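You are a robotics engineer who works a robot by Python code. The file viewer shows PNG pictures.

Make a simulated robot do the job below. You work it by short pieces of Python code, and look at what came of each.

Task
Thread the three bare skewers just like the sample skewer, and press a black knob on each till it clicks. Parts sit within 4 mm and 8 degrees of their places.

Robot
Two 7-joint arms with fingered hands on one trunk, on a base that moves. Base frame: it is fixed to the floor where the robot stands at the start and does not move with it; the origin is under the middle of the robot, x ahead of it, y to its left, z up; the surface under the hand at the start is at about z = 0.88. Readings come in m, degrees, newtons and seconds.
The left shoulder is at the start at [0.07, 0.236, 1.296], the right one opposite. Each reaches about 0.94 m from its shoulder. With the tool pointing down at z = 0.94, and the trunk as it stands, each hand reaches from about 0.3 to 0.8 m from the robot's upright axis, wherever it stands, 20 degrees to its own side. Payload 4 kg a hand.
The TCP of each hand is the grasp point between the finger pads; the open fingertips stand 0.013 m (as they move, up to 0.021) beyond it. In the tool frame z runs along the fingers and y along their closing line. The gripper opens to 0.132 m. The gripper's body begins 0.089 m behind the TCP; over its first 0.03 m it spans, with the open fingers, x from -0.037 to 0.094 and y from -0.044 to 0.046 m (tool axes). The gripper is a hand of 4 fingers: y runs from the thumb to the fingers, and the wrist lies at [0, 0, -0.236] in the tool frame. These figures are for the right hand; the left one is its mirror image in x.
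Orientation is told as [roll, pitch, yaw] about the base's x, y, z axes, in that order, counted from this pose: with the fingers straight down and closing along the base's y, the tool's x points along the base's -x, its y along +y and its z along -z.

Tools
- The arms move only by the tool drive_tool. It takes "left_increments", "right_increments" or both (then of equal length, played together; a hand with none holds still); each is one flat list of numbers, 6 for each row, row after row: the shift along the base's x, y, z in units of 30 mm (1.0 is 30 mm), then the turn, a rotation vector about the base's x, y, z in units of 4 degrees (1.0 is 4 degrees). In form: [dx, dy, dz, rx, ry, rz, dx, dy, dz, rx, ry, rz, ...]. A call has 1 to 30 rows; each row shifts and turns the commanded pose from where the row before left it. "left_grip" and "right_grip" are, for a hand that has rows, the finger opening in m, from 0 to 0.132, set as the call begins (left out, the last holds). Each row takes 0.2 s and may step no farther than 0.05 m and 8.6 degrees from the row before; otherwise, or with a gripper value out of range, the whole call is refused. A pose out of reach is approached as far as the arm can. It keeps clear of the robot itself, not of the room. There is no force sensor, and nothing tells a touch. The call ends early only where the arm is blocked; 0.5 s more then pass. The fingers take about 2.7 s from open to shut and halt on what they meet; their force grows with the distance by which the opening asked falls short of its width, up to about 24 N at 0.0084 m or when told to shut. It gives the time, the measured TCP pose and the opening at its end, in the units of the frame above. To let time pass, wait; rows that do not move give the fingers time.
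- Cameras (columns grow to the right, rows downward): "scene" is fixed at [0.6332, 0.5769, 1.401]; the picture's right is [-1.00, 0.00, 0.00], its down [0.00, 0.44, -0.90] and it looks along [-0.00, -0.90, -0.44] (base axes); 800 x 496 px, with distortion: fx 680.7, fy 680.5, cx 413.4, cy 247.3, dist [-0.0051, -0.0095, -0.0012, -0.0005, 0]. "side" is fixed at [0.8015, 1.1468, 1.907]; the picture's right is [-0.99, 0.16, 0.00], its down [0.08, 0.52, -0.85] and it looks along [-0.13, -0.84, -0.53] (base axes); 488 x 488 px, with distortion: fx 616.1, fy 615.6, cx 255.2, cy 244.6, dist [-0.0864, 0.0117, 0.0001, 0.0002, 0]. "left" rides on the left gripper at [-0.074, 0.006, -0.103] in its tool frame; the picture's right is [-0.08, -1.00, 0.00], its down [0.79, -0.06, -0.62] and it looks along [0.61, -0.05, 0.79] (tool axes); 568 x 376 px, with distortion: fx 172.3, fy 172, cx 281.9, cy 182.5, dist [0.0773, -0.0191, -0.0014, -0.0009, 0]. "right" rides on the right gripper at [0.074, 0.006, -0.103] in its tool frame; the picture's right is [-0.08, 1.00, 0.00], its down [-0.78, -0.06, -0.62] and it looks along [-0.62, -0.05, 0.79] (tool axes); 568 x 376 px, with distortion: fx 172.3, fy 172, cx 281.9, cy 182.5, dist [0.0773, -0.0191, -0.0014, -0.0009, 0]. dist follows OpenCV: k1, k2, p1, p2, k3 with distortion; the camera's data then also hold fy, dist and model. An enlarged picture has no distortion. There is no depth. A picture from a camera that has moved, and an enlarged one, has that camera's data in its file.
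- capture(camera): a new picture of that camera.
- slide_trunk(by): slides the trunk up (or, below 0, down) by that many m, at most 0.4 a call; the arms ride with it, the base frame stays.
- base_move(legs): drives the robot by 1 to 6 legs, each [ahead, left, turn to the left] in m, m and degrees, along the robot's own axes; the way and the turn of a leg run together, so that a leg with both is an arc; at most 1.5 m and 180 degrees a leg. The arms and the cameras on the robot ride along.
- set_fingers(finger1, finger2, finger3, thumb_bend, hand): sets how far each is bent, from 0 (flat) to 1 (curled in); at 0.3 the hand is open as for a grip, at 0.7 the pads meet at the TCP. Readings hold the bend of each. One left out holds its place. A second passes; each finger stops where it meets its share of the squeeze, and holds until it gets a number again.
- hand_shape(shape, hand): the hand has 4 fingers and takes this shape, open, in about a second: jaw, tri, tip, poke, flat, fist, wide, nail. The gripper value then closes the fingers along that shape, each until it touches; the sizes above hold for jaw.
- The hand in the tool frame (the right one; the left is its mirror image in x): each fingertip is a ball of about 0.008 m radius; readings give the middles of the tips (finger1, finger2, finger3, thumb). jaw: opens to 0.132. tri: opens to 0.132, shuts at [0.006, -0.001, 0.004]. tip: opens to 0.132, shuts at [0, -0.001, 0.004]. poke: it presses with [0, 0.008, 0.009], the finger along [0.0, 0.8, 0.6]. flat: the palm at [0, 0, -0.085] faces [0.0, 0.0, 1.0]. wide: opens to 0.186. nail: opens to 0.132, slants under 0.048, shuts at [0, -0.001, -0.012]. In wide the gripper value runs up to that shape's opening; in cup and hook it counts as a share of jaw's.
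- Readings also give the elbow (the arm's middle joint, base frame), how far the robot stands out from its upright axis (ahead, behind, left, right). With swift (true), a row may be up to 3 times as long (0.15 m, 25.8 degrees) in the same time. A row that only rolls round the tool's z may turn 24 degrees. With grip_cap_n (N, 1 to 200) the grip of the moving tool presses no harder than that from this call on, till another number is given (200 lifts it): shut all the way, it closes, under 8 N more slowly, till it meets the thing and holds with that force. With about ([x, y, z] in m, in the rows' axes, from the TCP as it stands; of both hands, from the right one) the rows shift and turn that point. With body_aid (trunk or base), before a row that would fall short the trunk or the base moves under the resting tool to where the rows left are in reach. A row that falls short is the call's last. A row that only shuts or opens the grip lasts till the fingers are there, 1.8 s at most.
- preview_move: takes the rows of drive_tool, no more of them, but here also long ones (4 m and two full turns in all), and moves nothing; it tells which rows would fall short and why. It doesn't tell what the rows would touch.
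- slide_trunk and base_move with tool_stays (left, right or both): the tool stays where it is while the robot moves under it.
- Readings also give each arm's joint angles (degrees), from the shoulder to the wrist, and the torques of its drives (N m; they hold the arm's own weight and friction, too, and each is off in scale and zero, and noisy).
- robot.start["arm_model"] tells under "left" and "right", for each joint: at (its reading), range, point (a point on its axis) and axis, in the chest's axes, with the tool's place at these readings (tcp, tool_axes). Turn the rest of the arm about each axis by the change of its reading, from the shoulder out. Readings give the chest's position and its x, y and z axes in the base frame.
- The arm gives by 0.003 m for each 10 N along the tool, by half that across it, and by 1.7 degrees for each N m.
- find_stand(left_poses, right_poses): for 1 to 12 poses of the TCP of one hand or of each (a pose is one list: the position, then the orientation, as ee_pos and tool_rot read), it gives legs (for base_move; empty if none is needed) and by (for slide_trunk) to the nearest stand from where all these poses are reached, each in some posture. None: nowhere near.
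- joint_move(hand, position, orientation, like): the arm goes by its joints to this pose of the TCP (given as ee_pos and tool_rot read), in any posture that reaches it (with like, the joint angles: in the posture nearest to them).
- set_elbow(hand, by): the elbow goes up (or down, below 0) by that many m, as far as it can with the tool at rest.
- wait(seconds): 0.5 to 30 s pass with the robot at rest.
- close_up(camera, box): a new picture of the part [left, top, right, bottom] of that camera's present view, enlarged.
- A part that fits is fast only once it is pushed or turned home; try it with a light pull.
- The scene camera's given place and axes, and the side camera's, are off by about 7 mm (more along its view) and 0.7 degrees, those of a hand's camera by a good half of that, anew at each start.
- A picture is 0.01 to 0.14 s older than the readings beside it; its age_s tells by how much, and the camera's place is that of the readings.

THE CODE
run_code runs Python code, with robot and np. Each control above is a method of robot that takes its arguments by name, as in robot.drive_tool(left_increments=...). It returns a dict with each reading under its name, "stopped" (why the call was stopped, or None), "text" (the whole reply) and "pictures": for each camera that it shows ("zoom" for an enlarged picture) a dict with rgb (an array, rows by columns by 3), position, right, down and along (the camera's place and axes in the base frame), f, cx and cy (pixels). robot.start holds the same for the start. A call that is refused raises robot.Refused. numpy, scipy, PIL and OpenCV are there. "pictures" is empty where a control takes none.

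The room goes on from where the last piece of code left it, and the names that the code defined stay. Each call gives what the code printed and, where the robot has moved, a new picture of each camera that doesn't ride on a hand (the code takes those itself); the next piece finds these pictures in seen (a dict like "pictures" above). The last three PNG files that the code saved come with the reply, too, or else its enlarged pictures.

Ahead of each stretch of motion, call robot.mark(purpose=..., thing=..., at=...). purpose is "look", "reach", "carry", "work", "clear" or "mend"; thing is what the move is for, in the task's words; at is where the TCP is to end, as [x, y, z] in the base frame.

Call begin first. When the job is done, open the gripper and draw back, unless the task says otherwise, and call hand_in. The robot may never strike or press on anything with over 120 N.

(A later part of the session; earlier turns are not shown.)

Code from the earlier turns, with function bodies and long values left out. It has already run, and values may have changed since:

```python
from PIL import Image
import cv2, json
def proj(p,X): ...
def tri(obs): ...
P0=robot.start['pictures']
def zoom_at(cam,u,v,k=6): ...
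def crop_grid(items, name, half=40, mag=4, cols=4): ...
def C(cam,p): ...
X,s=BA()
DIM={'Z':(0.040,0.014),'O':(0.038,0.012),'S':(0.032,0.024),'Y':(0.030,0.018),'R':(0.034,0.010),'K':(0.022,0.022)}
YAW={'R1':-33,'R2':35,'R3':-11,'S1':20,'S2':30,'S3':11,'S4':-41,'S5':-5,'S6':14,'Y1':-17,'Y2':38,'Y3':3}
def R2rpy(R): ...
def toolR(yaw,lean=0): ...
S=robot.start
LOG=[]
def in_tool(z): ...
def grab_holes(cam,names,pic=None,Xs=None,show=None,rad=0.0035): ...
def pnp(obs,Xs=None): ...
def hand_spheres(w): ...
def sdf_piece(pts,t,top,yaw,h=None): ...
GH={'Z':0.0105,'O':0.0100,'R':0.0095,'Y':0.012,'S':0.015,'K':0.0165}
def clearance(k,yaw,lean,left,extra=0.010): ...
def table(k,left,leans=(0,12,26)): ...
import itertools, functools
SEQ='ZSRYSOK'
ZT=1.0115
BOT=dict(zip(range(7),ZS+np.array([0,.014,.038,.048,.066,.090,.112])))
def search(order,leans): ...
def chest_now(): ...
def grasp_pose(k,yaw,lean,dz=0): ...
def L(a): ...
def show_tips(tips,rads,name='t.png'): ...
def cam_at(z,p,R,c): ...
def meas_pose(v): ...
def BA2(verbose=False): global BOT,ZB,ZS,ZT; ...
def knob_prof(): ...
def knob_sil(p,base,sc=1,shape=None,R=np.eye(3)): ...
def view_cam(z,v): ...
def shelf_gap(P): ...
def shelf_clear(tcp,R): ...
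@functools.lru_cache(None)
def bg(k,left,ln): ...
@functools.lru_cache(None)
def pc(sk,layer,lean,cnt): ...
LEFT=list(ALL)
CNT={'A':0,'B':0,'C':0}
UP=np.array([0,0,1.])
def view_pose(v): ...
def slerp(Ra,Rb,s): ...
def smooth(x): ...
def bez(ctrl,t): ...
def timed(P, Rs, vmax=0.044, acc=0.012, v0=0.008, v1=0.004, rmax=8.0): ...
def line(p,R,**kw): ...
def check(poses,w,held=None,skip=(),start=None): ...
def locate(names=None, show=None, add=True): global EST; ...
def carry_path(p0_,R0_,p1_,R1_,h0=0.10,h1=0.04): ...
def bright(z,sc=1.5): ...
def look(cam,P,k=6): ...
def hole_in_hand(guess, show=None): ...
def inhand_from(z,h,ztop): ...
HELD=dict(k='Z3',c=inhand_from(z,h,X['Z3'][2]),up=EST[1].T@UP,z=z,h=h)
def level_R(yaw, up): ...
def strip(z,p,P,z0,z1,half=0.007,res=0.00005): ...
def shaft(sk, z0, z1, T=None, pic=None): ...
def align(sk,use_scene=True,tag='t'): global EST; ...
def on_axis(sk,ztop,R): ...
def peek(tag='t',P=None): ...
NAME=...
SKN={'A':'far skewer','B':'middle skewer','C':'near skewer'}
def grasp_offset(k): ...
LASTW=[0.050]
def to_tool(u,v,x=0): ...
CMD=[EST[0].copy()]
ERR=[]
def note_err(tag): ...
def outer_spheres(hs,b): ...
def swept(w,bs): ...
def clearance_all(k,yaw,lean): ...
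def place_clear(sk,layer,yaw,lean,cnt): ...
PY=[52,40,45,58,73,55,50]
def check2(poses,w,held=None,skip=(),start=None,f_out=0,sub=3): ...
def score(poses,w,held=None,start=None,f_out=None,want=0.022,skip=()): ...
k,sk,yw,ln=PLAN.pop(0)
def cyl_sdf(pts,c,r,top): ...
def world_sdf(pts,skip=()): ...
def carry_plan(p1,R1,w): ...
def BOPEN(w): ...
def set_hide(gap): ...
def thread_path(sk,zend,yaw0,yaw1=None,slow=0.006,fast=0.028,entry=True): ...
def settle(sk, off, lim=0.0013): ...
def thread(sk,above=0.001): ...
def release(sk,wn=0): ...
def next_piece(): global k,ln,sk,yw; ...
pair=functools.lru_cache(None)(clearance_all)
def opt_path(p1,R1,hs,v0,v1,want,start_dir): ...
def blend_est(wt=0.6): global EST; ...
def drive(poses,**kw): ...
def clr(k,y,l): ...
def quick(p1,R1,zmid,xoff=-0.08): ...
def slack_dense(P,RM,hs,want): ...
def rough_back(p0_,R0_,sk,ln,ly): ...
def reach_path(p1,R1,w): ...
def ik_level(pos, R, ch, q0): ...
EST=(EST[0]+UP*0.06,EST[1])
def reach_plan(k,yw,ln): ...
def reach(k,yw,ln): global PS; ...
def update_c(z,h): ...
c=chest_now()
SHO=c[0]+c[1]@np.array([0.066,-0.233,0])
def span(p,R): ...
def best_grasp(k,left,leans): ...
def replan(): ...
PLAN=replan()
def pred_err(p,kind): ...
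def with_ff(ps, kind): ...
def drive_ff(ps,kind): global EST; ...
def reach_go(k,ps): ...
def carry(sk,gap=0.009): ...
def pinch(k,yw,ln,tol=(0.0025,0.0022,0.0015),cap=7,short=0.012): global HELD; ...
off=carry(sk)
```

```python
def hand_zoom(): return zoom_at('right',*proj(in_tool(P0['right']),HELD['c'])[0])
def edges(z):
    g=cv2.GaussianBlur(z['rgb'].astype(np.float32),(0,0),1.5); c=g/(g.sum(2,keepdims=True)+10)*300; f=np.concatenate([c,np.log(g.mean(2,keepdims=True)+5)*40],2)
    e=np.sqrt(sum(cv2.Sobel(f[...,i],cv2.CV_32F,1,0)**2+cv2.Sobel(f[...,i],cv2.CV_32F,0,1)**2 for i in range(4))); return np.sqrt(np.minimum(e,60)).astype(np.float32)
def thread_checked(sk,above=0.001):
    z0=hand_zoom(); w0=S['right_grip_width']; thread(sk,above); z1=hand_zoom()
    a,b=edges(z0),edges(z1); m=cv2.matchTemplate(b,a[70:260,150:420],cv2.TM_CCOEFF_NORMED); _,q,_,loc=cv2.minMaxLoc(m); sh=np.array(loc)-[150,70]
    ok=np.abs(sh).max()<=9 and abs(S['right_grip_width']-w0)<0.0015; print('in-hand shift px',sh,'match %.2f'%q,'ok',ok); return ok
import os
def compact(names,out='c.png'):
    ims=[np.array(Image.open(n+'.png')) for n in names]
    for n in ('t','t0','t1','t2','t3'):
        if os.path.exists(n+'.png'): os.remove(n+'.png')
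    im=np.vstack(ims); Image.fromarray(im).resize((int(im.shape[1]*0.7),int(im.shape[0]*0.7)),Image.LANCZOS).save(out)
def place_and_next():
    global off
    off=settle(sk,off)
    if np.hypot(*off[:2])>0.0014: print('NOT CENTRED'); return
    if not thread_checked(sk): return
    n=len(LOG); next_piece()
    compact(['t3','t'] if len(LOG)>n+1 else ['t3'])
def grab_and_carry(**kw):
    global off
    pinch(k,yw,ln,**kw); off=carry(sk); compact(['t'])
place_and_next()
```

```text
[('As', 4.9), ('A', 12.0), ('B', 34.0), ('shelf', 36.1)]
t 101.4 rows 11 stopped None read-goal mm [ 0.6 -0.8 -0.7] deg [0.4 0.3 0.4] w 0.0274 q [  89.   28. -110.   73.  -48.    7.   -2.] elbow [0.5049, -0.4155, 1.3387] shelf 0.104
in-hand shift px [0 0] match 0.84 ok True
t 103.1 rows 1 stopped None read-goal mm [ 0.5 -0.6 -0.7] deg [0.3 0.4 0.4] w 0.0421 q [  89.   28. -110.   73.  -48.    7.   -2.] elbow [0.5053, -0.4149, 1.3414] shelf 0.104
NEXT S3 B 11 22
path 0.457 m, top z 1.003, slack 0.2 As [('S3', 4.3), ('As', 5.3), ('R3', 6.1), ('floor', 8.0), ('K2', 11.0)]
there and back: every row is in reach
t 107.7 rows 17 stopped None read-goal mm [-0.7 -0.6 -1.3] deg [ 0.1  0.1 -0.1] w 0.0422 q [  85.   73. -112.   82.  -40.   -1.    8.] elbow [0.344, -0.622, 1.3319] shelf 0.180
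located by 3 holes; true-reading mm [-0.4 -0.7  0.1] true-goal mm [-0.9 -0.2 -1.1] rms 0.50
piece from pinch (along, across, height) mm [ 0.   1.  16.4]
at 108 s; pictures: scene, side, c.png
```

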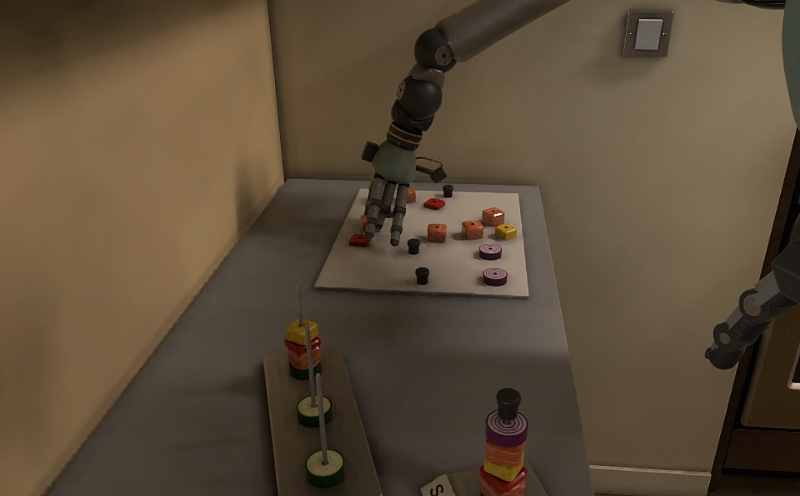

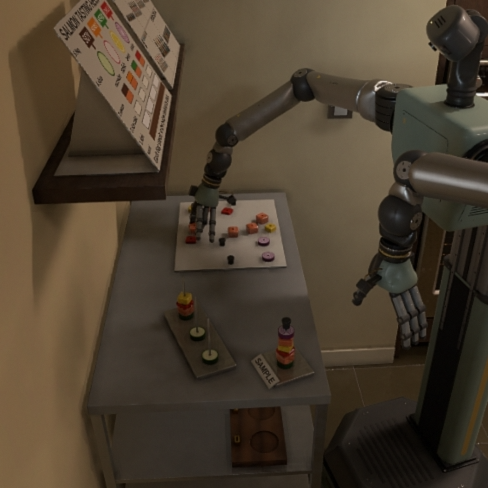

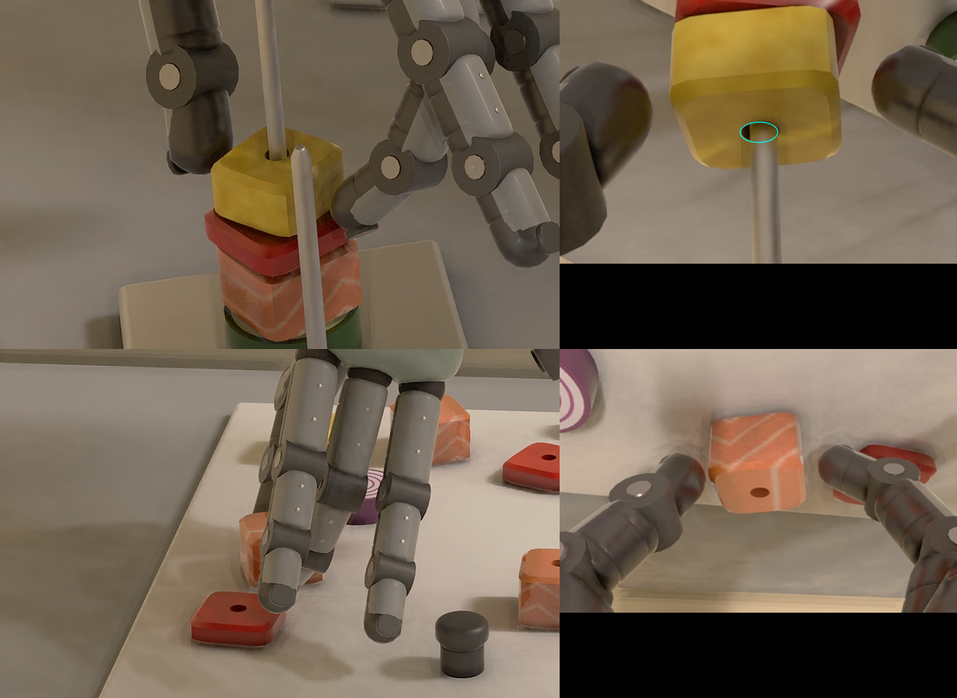

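```python
grab_and_carry()
```

```text
arm error pick [-2.3 -1.4 -3.1]
t 109.5 rows 6 stopped None read-goal mm [ 1.3  0.9 -0.1] deg [0. 0. 0.] w 0.0293 q [  85.   73. -112.   82.  -40.   -1.    8.] elbow [0.3411, -0.6257, 1.3321] shelf 0.180
located by 2 holes; true-reading mm [-0.3 -0.7  0.2] true-goal mm [0.6 0.3 0.5] rms 0.50
in hand [-2.7 -0.9 -2.5] shifted by [ 0.3  0.5 -0.1] hole px (np.int32(55), np.int32(29)) pinch height 16.9 [0.16, 0.62, 0.16, 0.61]
path 0.563 m, top z 1.076, slack 1.0 K2 [('floor', -0.1), ('R3', 8.8), ('B', 9.0), ('K2', 11.9), ('O1', 24.2)]
t 114.5 rows 19 stopped None read-goal mm [ 0.4 -0.6 -0.3] deg [-0.3 -0.5 -0.5] w 0.0293 q [  98.   19. -105.   80.  -60.   -2.   30.] elbow [0.5112, -0.3609, 1.3867] shelf 0.083
tips [[0.0223, 0.0885, -0.0014], [0.0001, 0.0226, 0.0045], [-0.0227, 0.0877, 0.0001], [-0.0001, -0.0249, 0.0028]] [0.16, 0.62, 0.16, 0.61]
shafts ['A', 'B', 'C'] moved in hand px [0.5 1. ] true-reading [ 0.86 -0.13 -0.51] true-goal [ 0.23 -1.12 -0.62] dc [-0.27  0.02  0.17] res [-0.1 -0.1  0.5 -0.3  0.5 -0.2  0.3]
hole - tip mm [ 0.44 -0.9  32.32] tilt 0.51
arm error hoverB [-0.5 -1.6 -2.4]
at 115 s; pictures: scene, side, c.png
```

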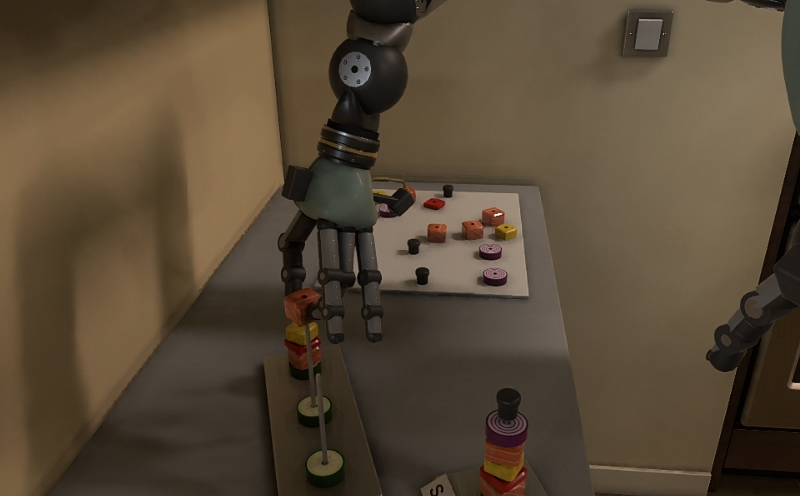

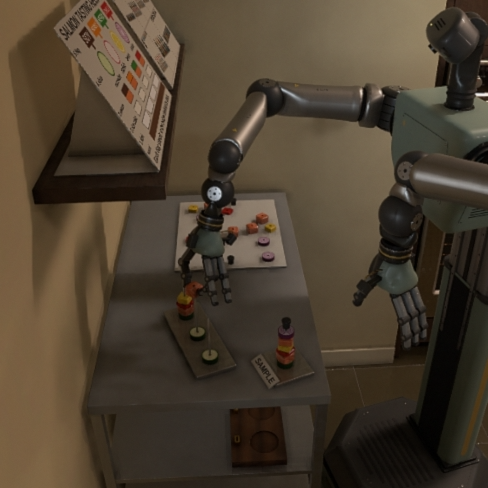

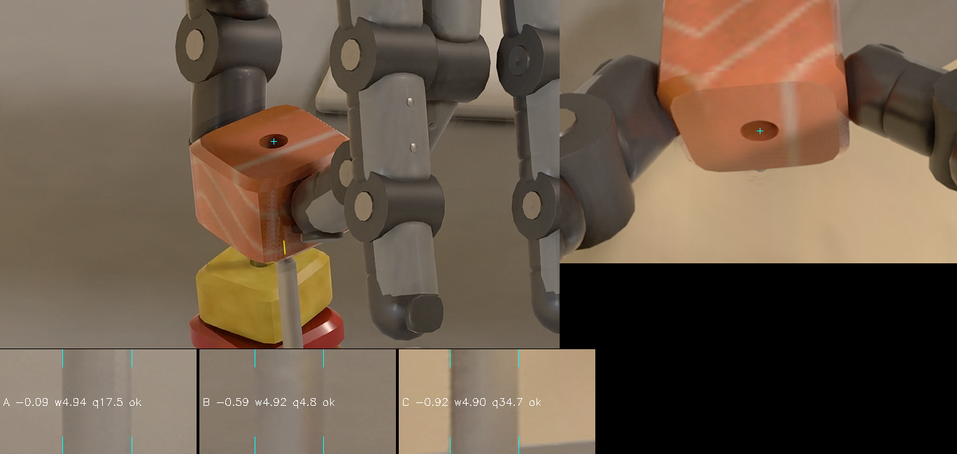

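```python
place_and_next()
```

```text
[('B', 8.3), ('Bs', 9.3), ('C', 9.5), ('As', 11.7)]
t 117.6 rows 13 stopped None read-goal mm [-1.6  1.  -0.6] deg [0.2 0.1 0.1] w 0.0292 q [  87.   17. -110.   73.  -49.   -6.   25.] elbow [0.515, -0.3475, 1.3219] shelf 0.152
in-hand shift px [0 0] match 0.79 ok True
t 119.1 rows 1 stopped None read-goal mm [-1.6  1.2 -0.5] deg [0.2 0.1 0.1] w 0.044 q [  87.   17. -110.   73.  -49.   -6.   25.] elbow [0.5166, -0.3435, 1.3215] shelf 0.152
NEXT R3 B -11 12
path 0.505 m, top z 0.994, slack 0.3 Bs [('floor', 1.0), ('Bs', 4.0), ('R3', 4.3), ('As', 7.5), ('B', 8.2)]
there and back: every row is in reach
t 123.1 rows 18 stopped None read-goal mm [-1.  -1.3  1.7] deg [-0.  -0.2  0.4] w 0.0446 q [  87.   58. -113.   75.  -55.   -3.   38.] elbow [0.4121, -0.5714, 1.3296] shelf 0.138
located by 3 holes; true-reading mm [ 0.9 -0.6 -0. ] true-goal mm [ 0.2 -1.2  0.9] rms 0.73
piece from pinch (along, across, height) mm [ 1.1 -0.5 11.4]
at 123 s; pictures: scene, side, c.png
```

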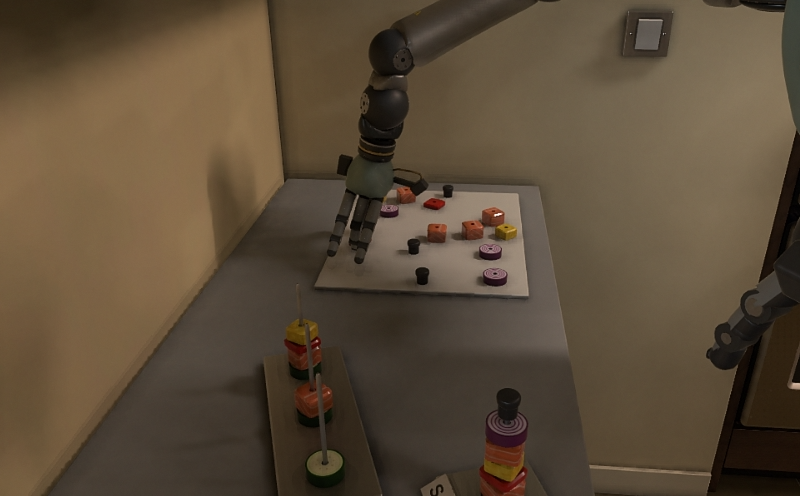

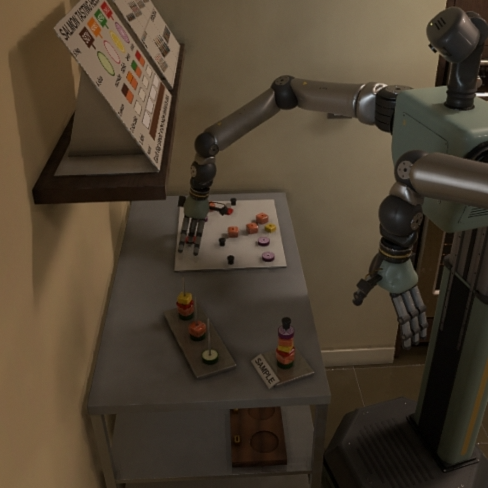

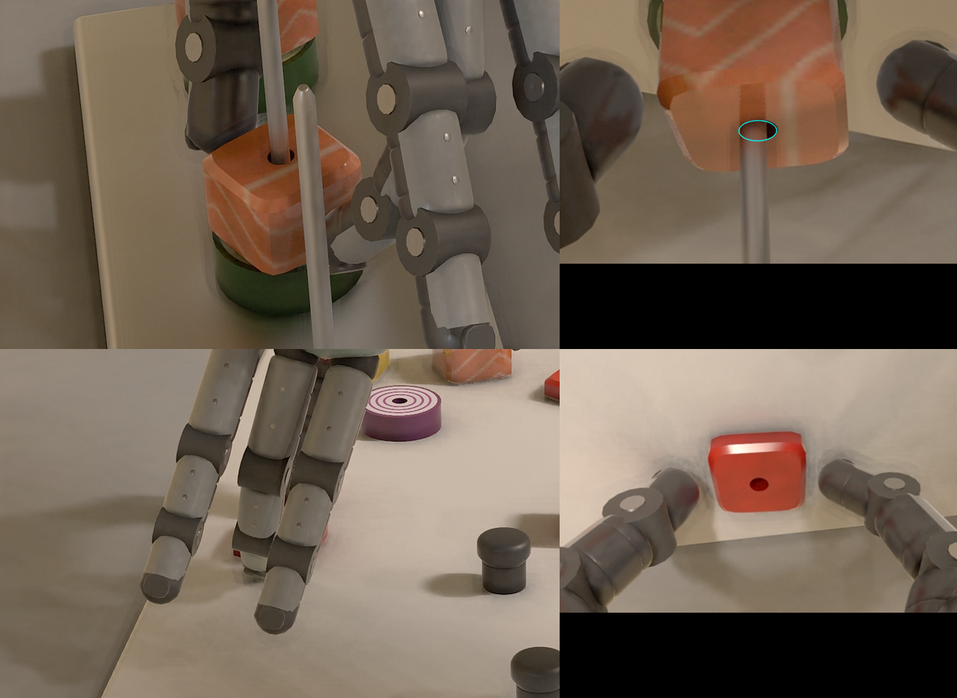

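```python
def grab_and_carry(**kw):
    global off
    pinch(k,yw,ln,**kw); d=DIM[k[0]][0]-S['right_grip_width']
    if not(0.0012<d<0.0065) or S['right_bend'][0]<0.04: print('CHECK GRIP',d); return
    off=carry(sk); compact(['t'])
grab_and_carry()
```

```text
arm error pick [-1.5 -2.4 -1.6]
t 124.8 rows 6 stopped None read-goal mm [ 0.  -0.6  0. ] deg [-0.3  0.2 -0.1] w 0.0319 q [  87.   58. -113.   75.  -56.   -3.   38.] elbow [0.4116, -0.5713, 1.3308] shelf 0.138
located by 2 holes; true-reading mm [-0.1 -0.5  0.1] true-goal mm [ 0.1 -0.5 -0.1] rms 0.44
in hand [ 1.1 -1.5  5.2] shifted by [ 0.2 -2.  -0. ] hole px (np.int32(54), np.int32(38)) pinch height 11.3 [0.19, 0.62, 0.18, 0.6]
path 0.508 m, top z 1.066, slack 1.0 floor [('floor', -0.7), ('B', 9.0), ('C', 25.2), ('A', 30.6), ('shelf', 34.2)]
t 128.8 rows 18 stopped None read-goal mm [ 0.5  3.1 -1.7] deg [ 0.4  0.5 -0.1] w 0.0321 q [  97.   10. -107.   63.  -68.   10.   19.] elbow [0.5148, -0.3095, 1.3899] shelf 0.053
tips [[0.0232, 0.0889, -0.0026], [0.0002, 0.0231, 0.0045], [-0.0232, 0.0899, -0.0029], [-0.0001, -0.0262, 0.0028]] [0.15, 0.61, 0.14, 0.6]
shafts ['A', 'B', 'C'] moved in hand px [ 5.7 -1.9] true-reading [0.38 0.09 0.44] true-goal [ 0.73  0.93 -0.98] dc [0.09 0.68 0.18] res [-0.9  0.4  0.5  0.2  0.3 -0.3  0.1]
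hole - tip mm [ 0.16  1.41 17.81] tilt 0.62
arm error hoverB [ 0.1  0.1 -3. ]
at 129 s; pictures: scene, side, c.png
```

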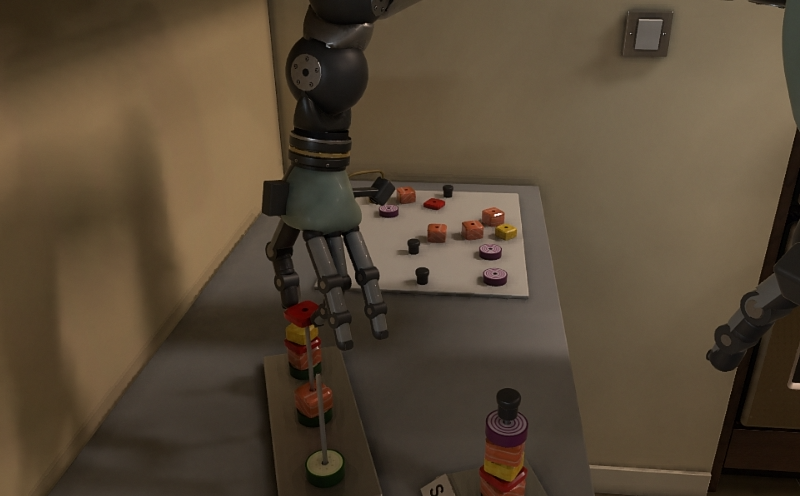

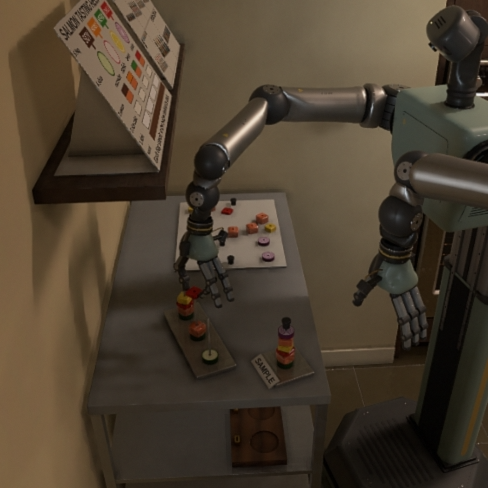

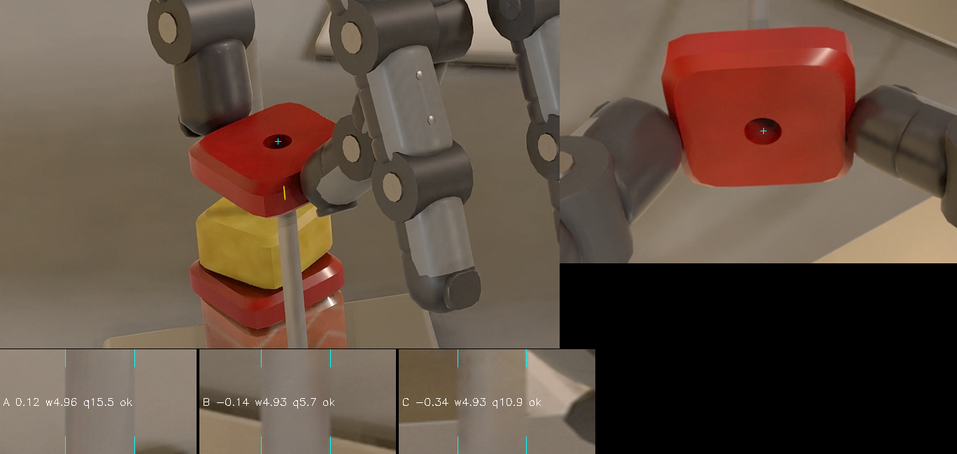

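```python
def place_and_next():
    global off,EST
    off=settle(sk,off,0.0018)
    if np.hypot(*off[:2])>0.0018: print('NOT CENTRED'); return
    EST=(EST[0]-0.25*np.r_[off[:2],0],EST[1])
    if not thread_checked(sk): return
    n=len(LOG); next_piece()
    compact(['t3','t'] if len(LOG)>n+1 else ['t3'])
place_and_next()
```

```text
[('Bs', 6.7), ('C', 13.5), ('B', 14.2), ('As', 27.0)]
t 131.5 rows 11 stopped None read-goal mm [-2.1  0.1 -1.2] deg [-0.1 -0.  -0.1] w 0.0321 q [  89.    8. -111.   59.  -60.    6.   18.] elbow [0.5173, -0.2929, 1.3404] shelf 0.109
in-hand shift px [0 0] match 0.80 ok True
t 133.2 rows 1 stopped None read-goal mm [-1.9  0.1 -1. ] deg [-0.1 -0.  -0.1] w 0.0419 q [  89.    8. -111.   59.  -60.    6.   18.] elbow [0.5173, -0.2929, 1.3404] shelf 0.109
NEXT S1 A 20 22
path 0.701 m, top z 1.001, slack 0.1 B [('Bs', 3.7), ('S1', 4.8), ('floor', 8.0), ('R1', 13.9), ('B', 16.7)]
there and back: every row is in reach
t 138.7 rows 22 stopped None read-goal mm [-0.1  1.6 -0.1] deg [ 0.  -0.1  0.2] w 0.0419 q [  89.   82. -121.   70.  -38.   17.  -16.] elbow [0.2905, -0.6504, 1.3374] shelf 0.211
located by 4 holes; true-reading mm [-0.5 -1.3  0.8] true-goal mm [-0.2  1.4 -0.4] rms 0.94
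piece from pinch (along, across, height) mm [-1.3 -0.3 17.2]
at 139 s; pictures: scene, side, c.png
```

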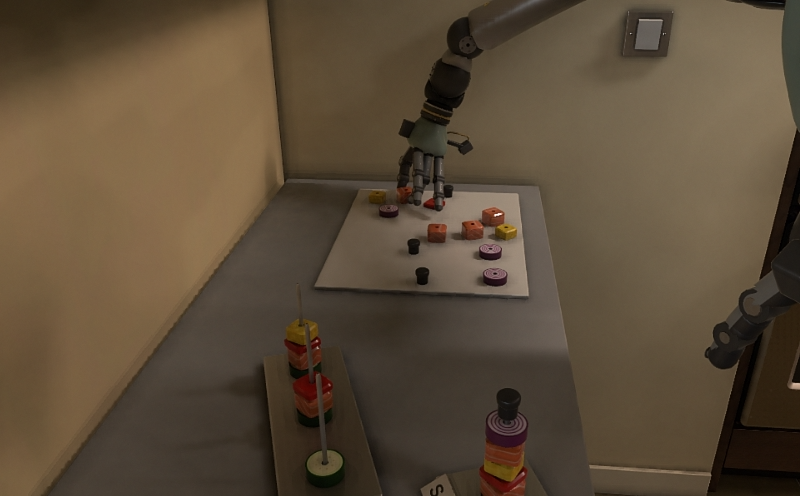

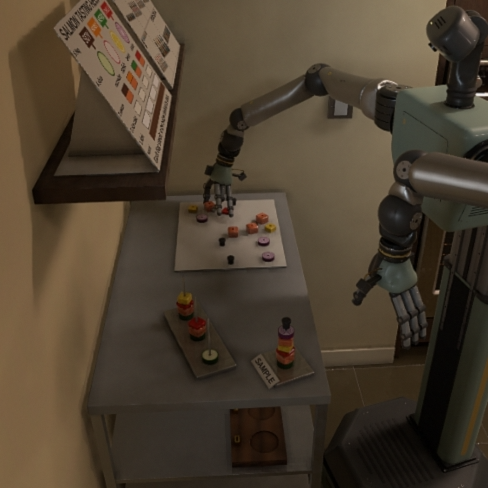

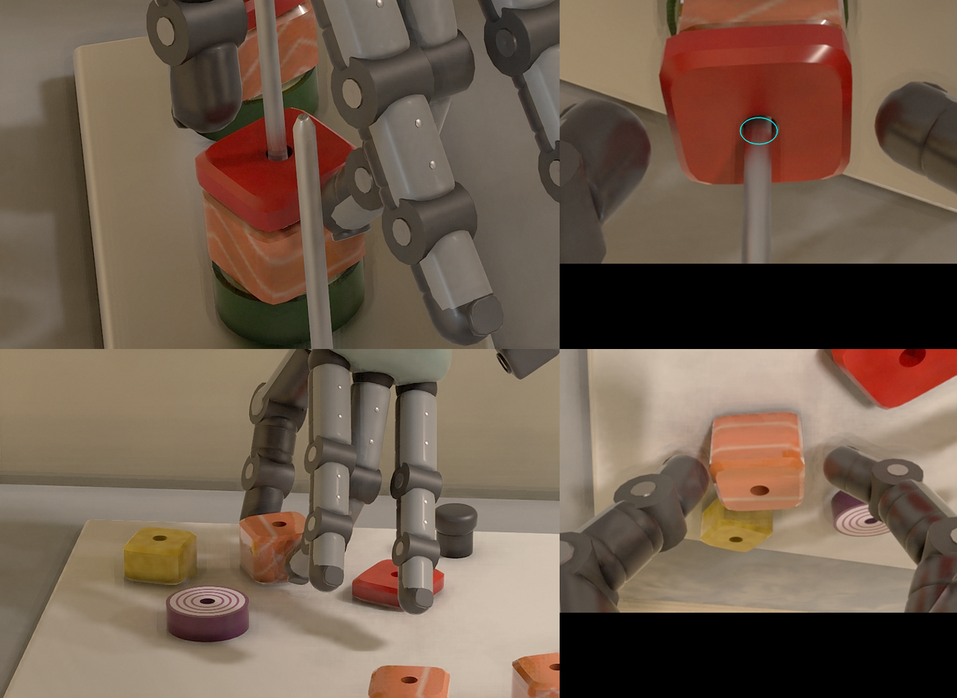

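```python
grab_and_carry()
```

```text
arm error pick [-1.7 -0.3 -2.4]
t 140.8 rows 6 stopped None read-goal mm [ 1.   1.6 -1. ] deg [ 0.  -0.  -0.1] w 0.0298 q [  89.   82. -121.   70.  -38.   17.  -16.] elbow [0.2905, -0.6504, 1.3374] shelf 0.211
located by 3 holes; true-reading mm [-0.5 -1.2  0.8] true-goal mm [ 0.2 -0.1 -0. ] rms 1.02
in hand [-2.5 -0.6 -2.4] shifted by [-0.3  1.8  0.1] hole px (np.int32(56), np.int32(30)) pinch height 17.1 [0.23, 0.62, 0.18, 0.61]
path 0.623 m, top z 1.076, slack 0.0 low [('floor', 0.0), ('R1', 6.0), ('A', 9.0), ('Y1', 19.2), ('O1', 19.8)]
t 145.9 rows 20 stopped None read-goal mm [ 0.2 -0.1 -1. ] deg [ 0.1 -0.  -0.3] w 0.0297 q [  98.   30. -107.   79.  -56.    8.    5.] elbow [0.5024, -0.4294, 1.3876] shelf 0.042
tips [[0.0226, 0.0788, 0.0029], [-0.0004, 0.0221, 0.0047], [-0.0227, 0.0838, 0.0019], [0.0, -0.0241, 0.0021]] [0.25, 0.62, 0.18, 0.61]
shafts ['A', 'B'] moved in hand px [-1.2  0.6] true-reading [ 0.11 -0.18 -0.37] true-goal [ 0.21  0.08 -0.99] dc [-0.05 -0.14 -0.02] res [ 0.2 -0.2 -0.2 -0.2  0.1  0.1]
hole - tip mm [3.500e-01 3.000e-02 3.208e+01] tilt 0.03
arm error hoverA [-0.5 -0.4 -3.2]
at 146 s; pictures: scene, side, c.png
```

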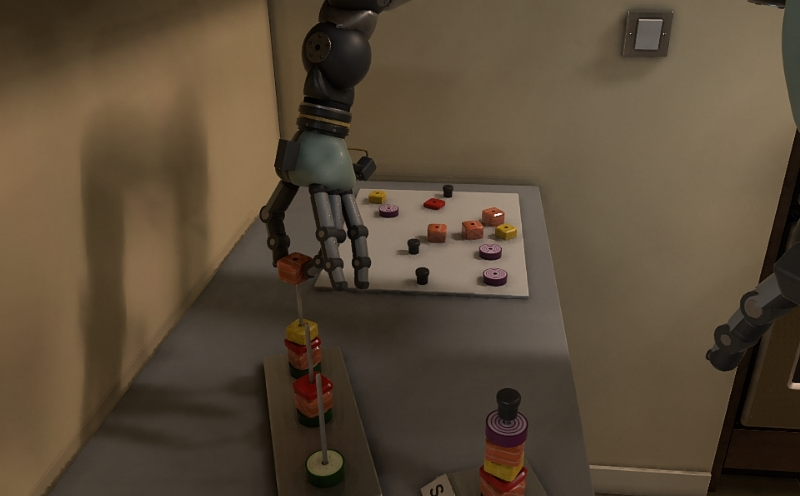

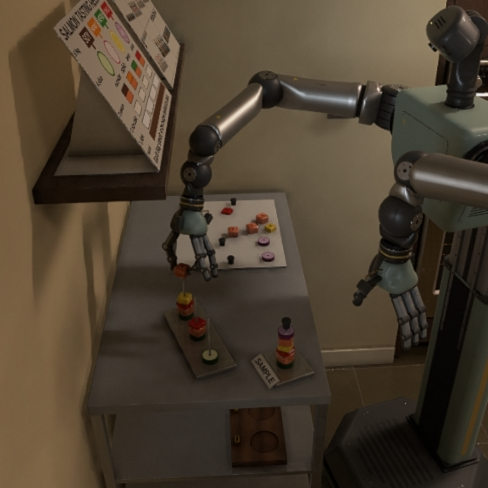

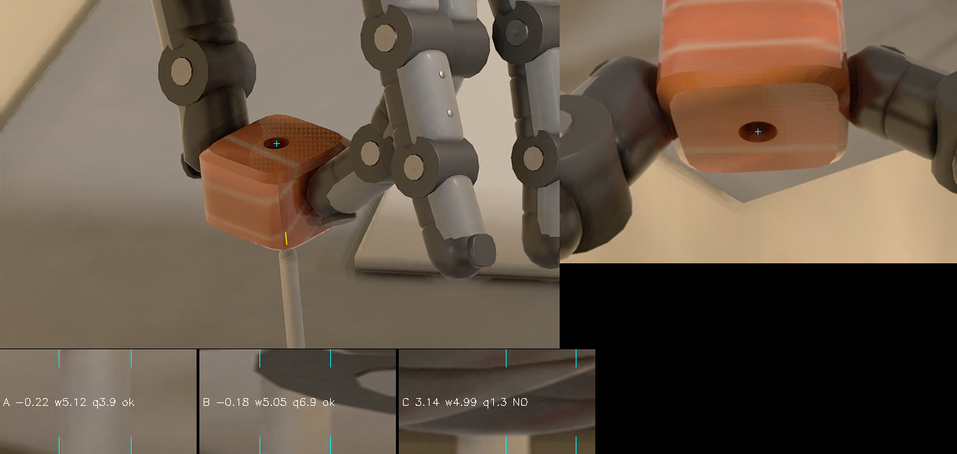

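```python
np.set_printoptions(suppress=True)
place_and_next()
```

```text
[('As', 10.9), ('A', 13.3), ('B', 29.9), ('shelf', 32.2)]
t 148.4 rows 11 stopped None read-goal mm [-1.8  0.2  1.7] deg [0.2 0.2 0.1] w 0.0278 q [  93.   27. -112.   69.  -50.   17.  -17.] elbow [0.5051, -0.4085, 1.3573] shelf 0.074
in-hand shift px [ 6 -3] match 0.69 ok False
at 148 s; pictures: scene, side, t2.png
```

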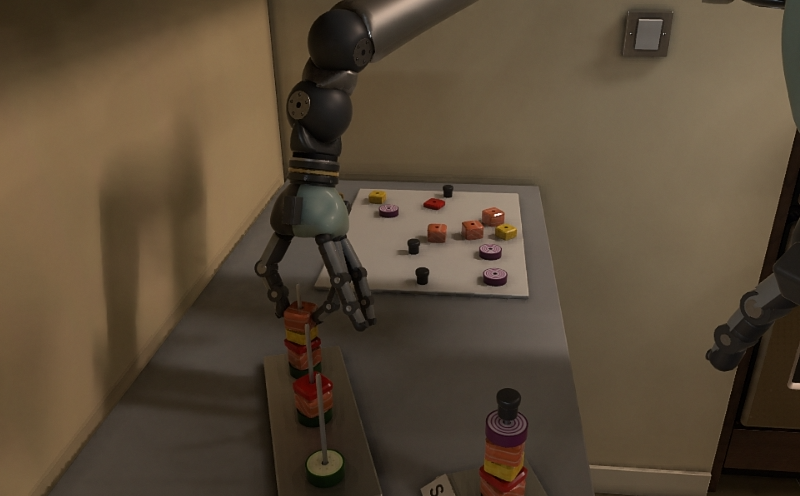

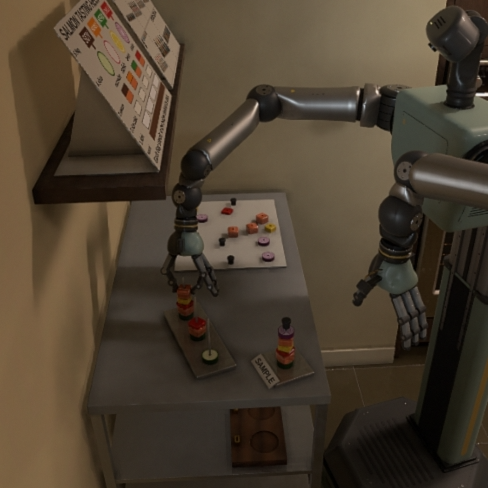

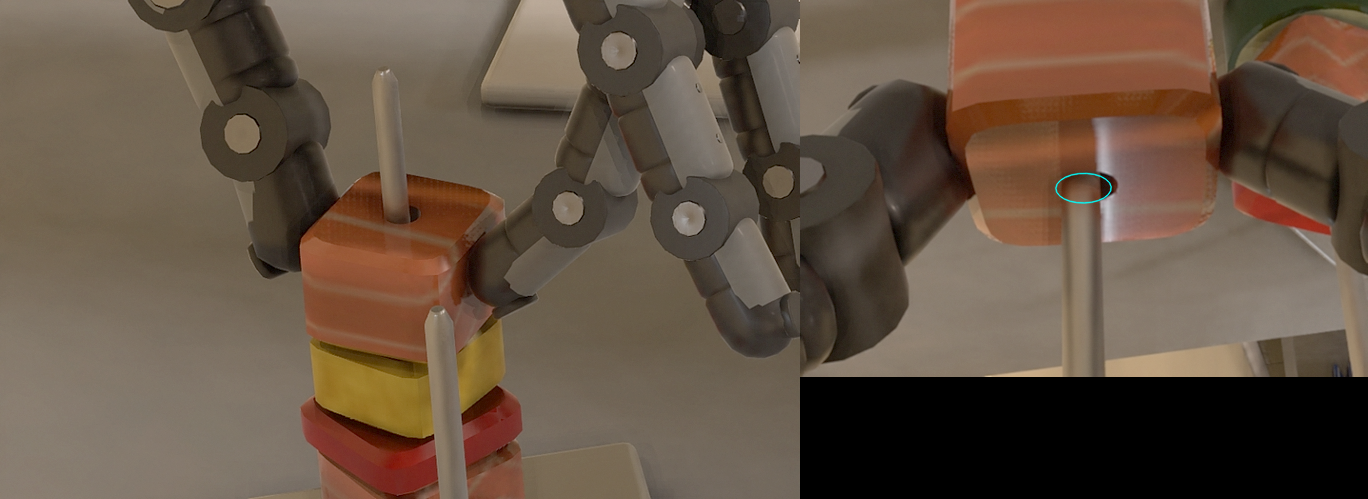

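```python
next_piece(); compact(['t3','t'])
def tips_check():
    items=[]
    for j in 'ABC':
        z=look('scene',X[j]); items.append((j,z,*proj(C('scene',z),X[j])[0]))
    crop_grid(items,'tips.png',half=25,mag=3,cols=3)
tips_check()
```

```text
t 150.1 rows 1 stopped None read-goal mm [-1.5 -0.   1.8] deg [ 0.2  0.1 -0.1] w 0.0482 q [  93.   27. -112.   69.  -50.   17.  -17.] elbow [0.5051, -0.4085, 1.3573] shelf 0.074
NEXT O2 A 60 22
path 0.447 m, top z 1.018, slack 0.3 As [('floor', 1.5), ('O2', 4.3), ('As', 6.4), ('S6', 15.5), ('A', 18.7)]
there and back: every row is in reach
t 154.0 rows 17 stopped None read-goal mm [-0.5 -0.3  0.7] deg [-0.1 -0.2  0.1] w 0.0483 q [  94.   94. -125.  116.  -43.   -1.  -36.] elbow [0.2221, -0.6675, 1.3357] shelf 0.298
located by 5 holes; true-reading mm [-0.5 -0.5  0. ] true-goal mm [-0.6  0.2  0.6] rms 0.70
piece from pinch (along, across, height) mm [-0.6  0.1 11.6]
at 154 s; pictures: scene, side, c.png, tips.png
```

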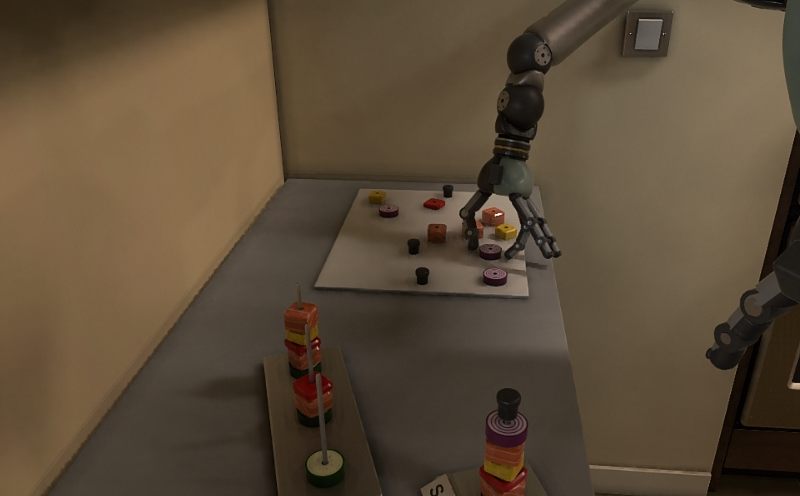

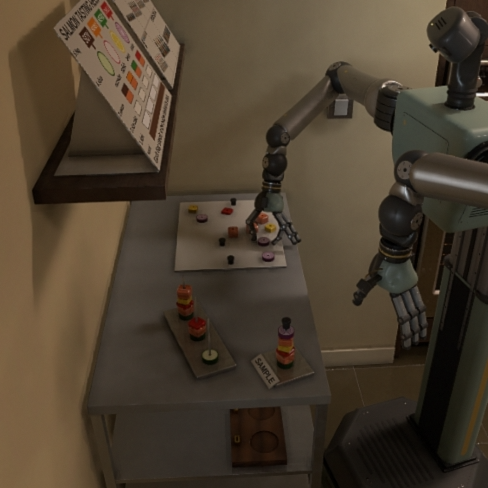

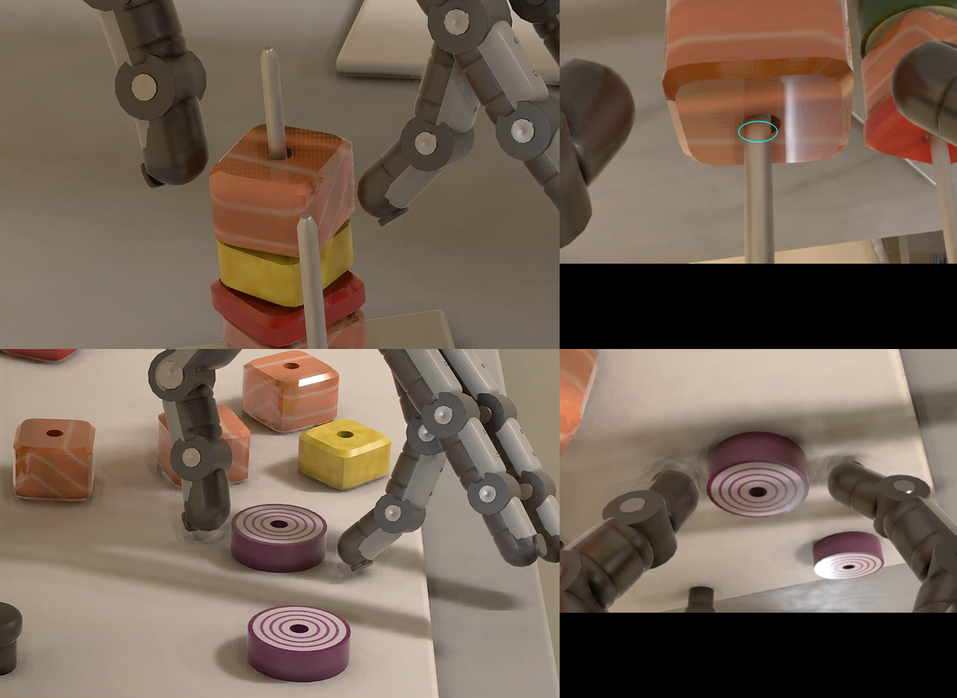

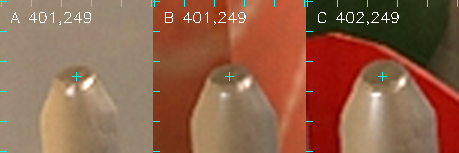

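```python
os.remove('tips.png')
grab_and_carry()
```

```text
arm error pick [-2.1 -1.2 -1.5]
t 155.7 rows 6 stopped None read-goal mm [1.8 0.8 0.6] deg [-0.  -0.2 -0.1] w 0.0355 q [  94.   94. -125.  116.  -43.   -1.  -36.] elbow [0.2221, -0.6675, 1.3357] shelf 0.298
located by 4 holes; true-reading mm [-0.9 -0.6 -0.4] true-goal mm [ 0.6 -0.3 -0.1] rms 0.78
in hand [-0.3 -1.   3.5] shifted by [-0.   0.1  0. ] hole px (np.int32(54), np.int32(30)) pinch height 11.5 [0.22, 0.6, 0.22, 0.59]
path 0.466 m, top z 1.067, slack 1.0 floor [('floor', -2.5), ('A', 9.0), ('S6', 18.3), ('shelf', 28.2), ('S5', 36.2)]
t 159.5 rows 17 stopped None read-goal mm [-0.   0.  -2.1] deg [0.2 0.4 0.1] w 0.0353 q [  98.   30. -108.   79.  -55.    8.    5.] elbow [0.4996, -0.4276, 1.3857] shelf 0.046
tips [[0.0236, 0.0898, -0.0028], [0.0001, 0.0254, 0.0046], [-0.0236, 0.0903, -0.0029], [-0.0007, -0.0272, 0.0041]] [0.15, 0.6, 0.14, 0.6]
shafts ['A', 'C'] moved in hand px [ 3.1 -2.6] true-reading [0.04 0.46 0.  ] true-goal [-0.38 -0.22 -0.37] dc [0.19 0.39 0.23] res [-0.4  0.4  0.2 -0.  -0.2  0.1]
hole - tip mm [-0.77 -0.06 20.37] tilt 0.38
arm error hoverA [-1.  -0.7 -2.8]
at 160 s; pictures: scene, side, c.png
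```

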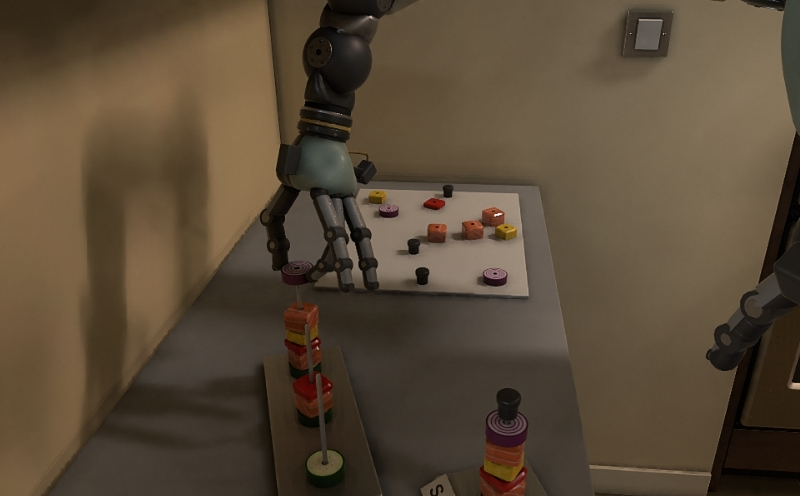

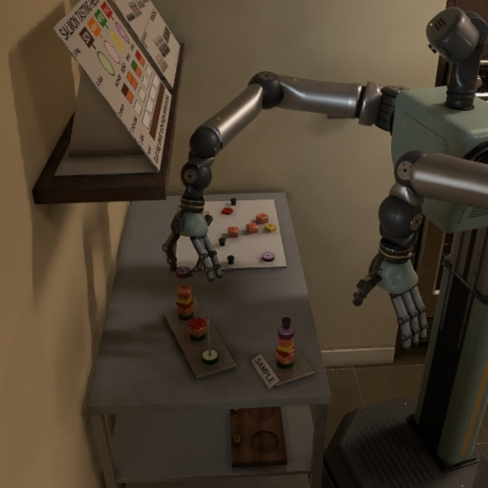

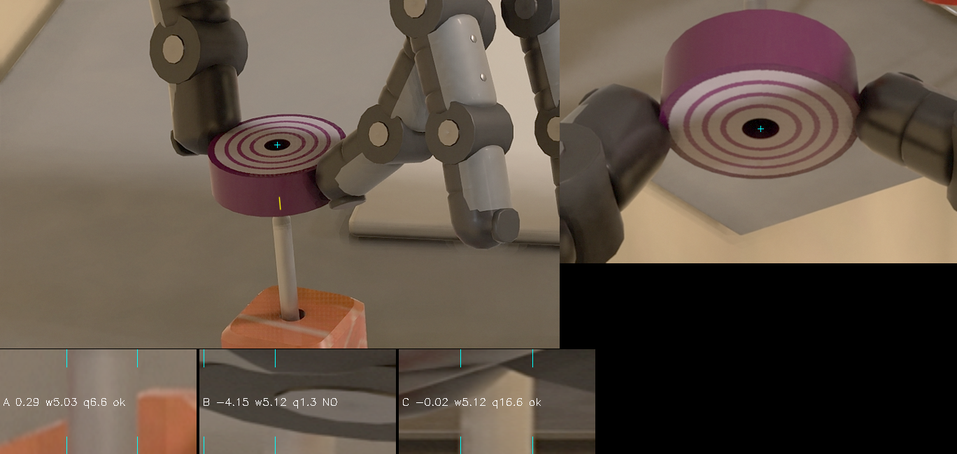

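```python
place_and_next()
```

```text
[('As', 7.4), ('A', 16.4), ('B', 32.6), ('shelf', 35.7)]
t 161.5 rows 8 stopped None read-goal mm [-0.2  1.7  0.8] deg [-0.  -0.1  0.1] w 0.0353 q [  94.   30. -109.   78.  -52.    6.    4.] elbow [0.5029, -0.4231, 1.3616] shelf 0.072
in-hand shift px [0 0] match 0.89 ok True
t 163.0 rows 1 stopped None read-goal mm [-0.4  1.8  0.9] deg [-0.  -0.1  0.1] w 0.0461 q [  94.   30. -109.   78.  -52.    6.    4.] elbow [0.5029, -0.4231, 1.3616] shelf 0.072
NEXT S6 C 14 26
path 0.485 m, top z 1.027, slack 0.0 low [('As', 3.6), ('S6', 6.8), ('floor', 8.0), ('A', 18.7), ('S2', 19.4)]
there and back: every row is in reach
t 167.5 rows 17 stopped None read-goal mm [-2.2 -0.4 -0.6] deg [ 0.1 -0.1 -0.1] w 0.0463 q [  90.  102. -124.  118.  -32.  -17.   -1.] elbow [0.173, -0.6679, 1.3341] shelf 0.338
located by 5 holes; true-reading mm [-0.   0.1  0.1] true-goal mm [-0.6  1.5 -0.9] rms 0.39
piece from pinch (along, across, height) mm [-1.6  0.2 16.6]
at 168 s; pictures: scene, side, c.png
```

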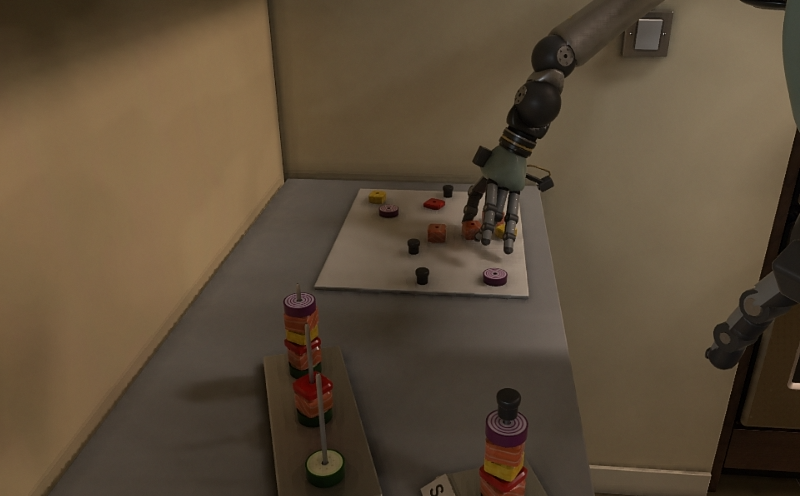

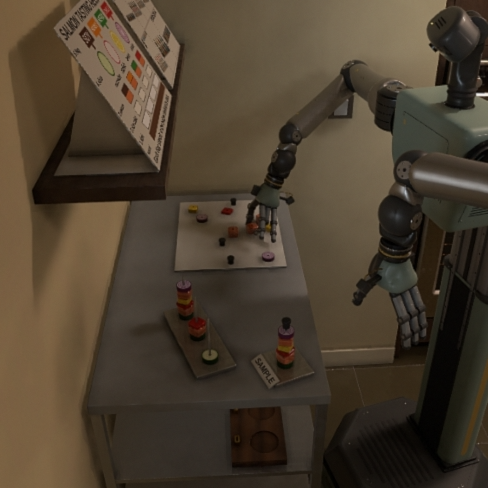

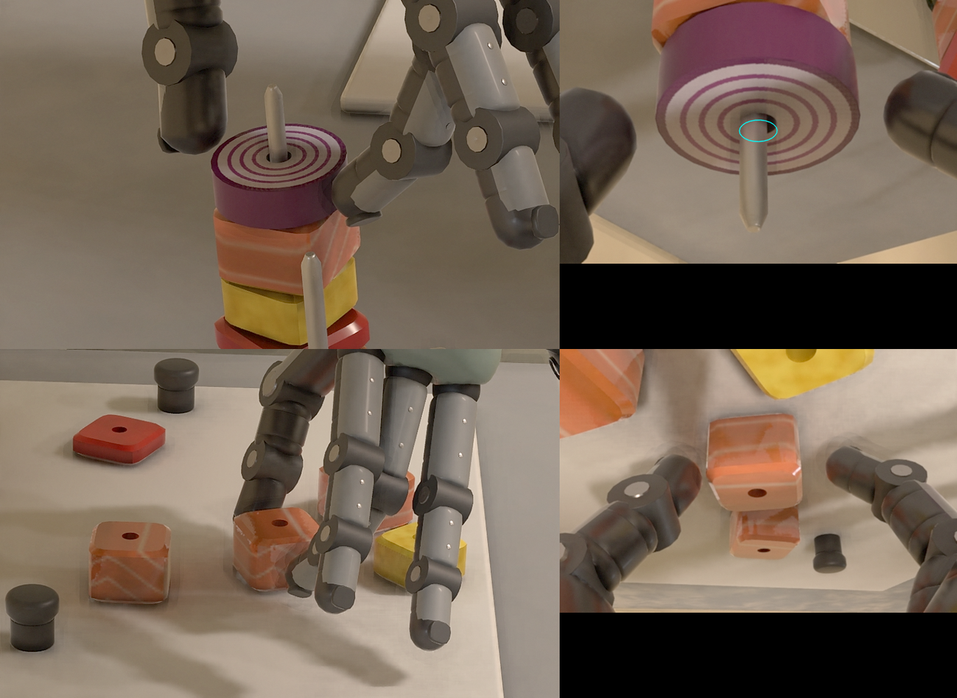

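```python
grab_and_carry()
```

```text
arm error pick [-2.3  0.2 -2.8]
t 169.7 rows 6 stopped None read-goal mm [-1.  -0.  -0.3] deg [0.1 0.1 0. ] w 0.03 q [  90.  102. -124.  118.  -32.  -16.   -1.] elbow [0.173, -0.6679, 1.3341] shelf 0.337
located by 4 holes; true-reading mm [-0.   0.2  0.1] true-goal mm [-0.1  0.3  0.1] rms 0.32
in hand [-3.9 -0.2 -2.3] shifted by [-0.4  2.9  0.2] hole px (np.int32(55), np.int32(26)) pinch height 16.7 [0.25, 0.61, 0.25, 0.61]
path 0.647 m, top z 1.079, slack 0.2 low [('floor', -1.6), ('C', 9.0), ('Y2', 18.7), ('S2', 20.9), ('S5', 23.9)]
t 175.0 rows 21 stopped None read-goal mm [ 1.2 -0.3  0.4] deg [-0.1 -0.1 -0.2] w 0.03 q [  96.   10. -104.   78.  -57.   -7.   37.] elbow [0.5183, -0.3046, 1.3832] shelf 0.122
tips [[0.0226, 0.0785, 0.0038], [-0.0001, 0.0217, 0.0053], [-0.0231, 0.0787, 0.0034], [-0.0005, -0.0241, 0.0028]] [0.26, 0.61, 0.26, 0.61]
shafts ['B', 'C'] moved in hand px [-1.   1.4] true-reading [-0.03 -0.1  -0.36] true-goal [ 0.28  0.9  -0.4 ] dc [-0.09 -0.12 -0.13] res [ 0.2 -0.3 -0.2 -0.2 -0.2  0.2]
hole - tip mm [ 0.37  0.82 32.73] tilt 0.11
arm error hoverC [-0.3  0.3 -2.6]
at 175 s; pictures: scene, side, c.png
```

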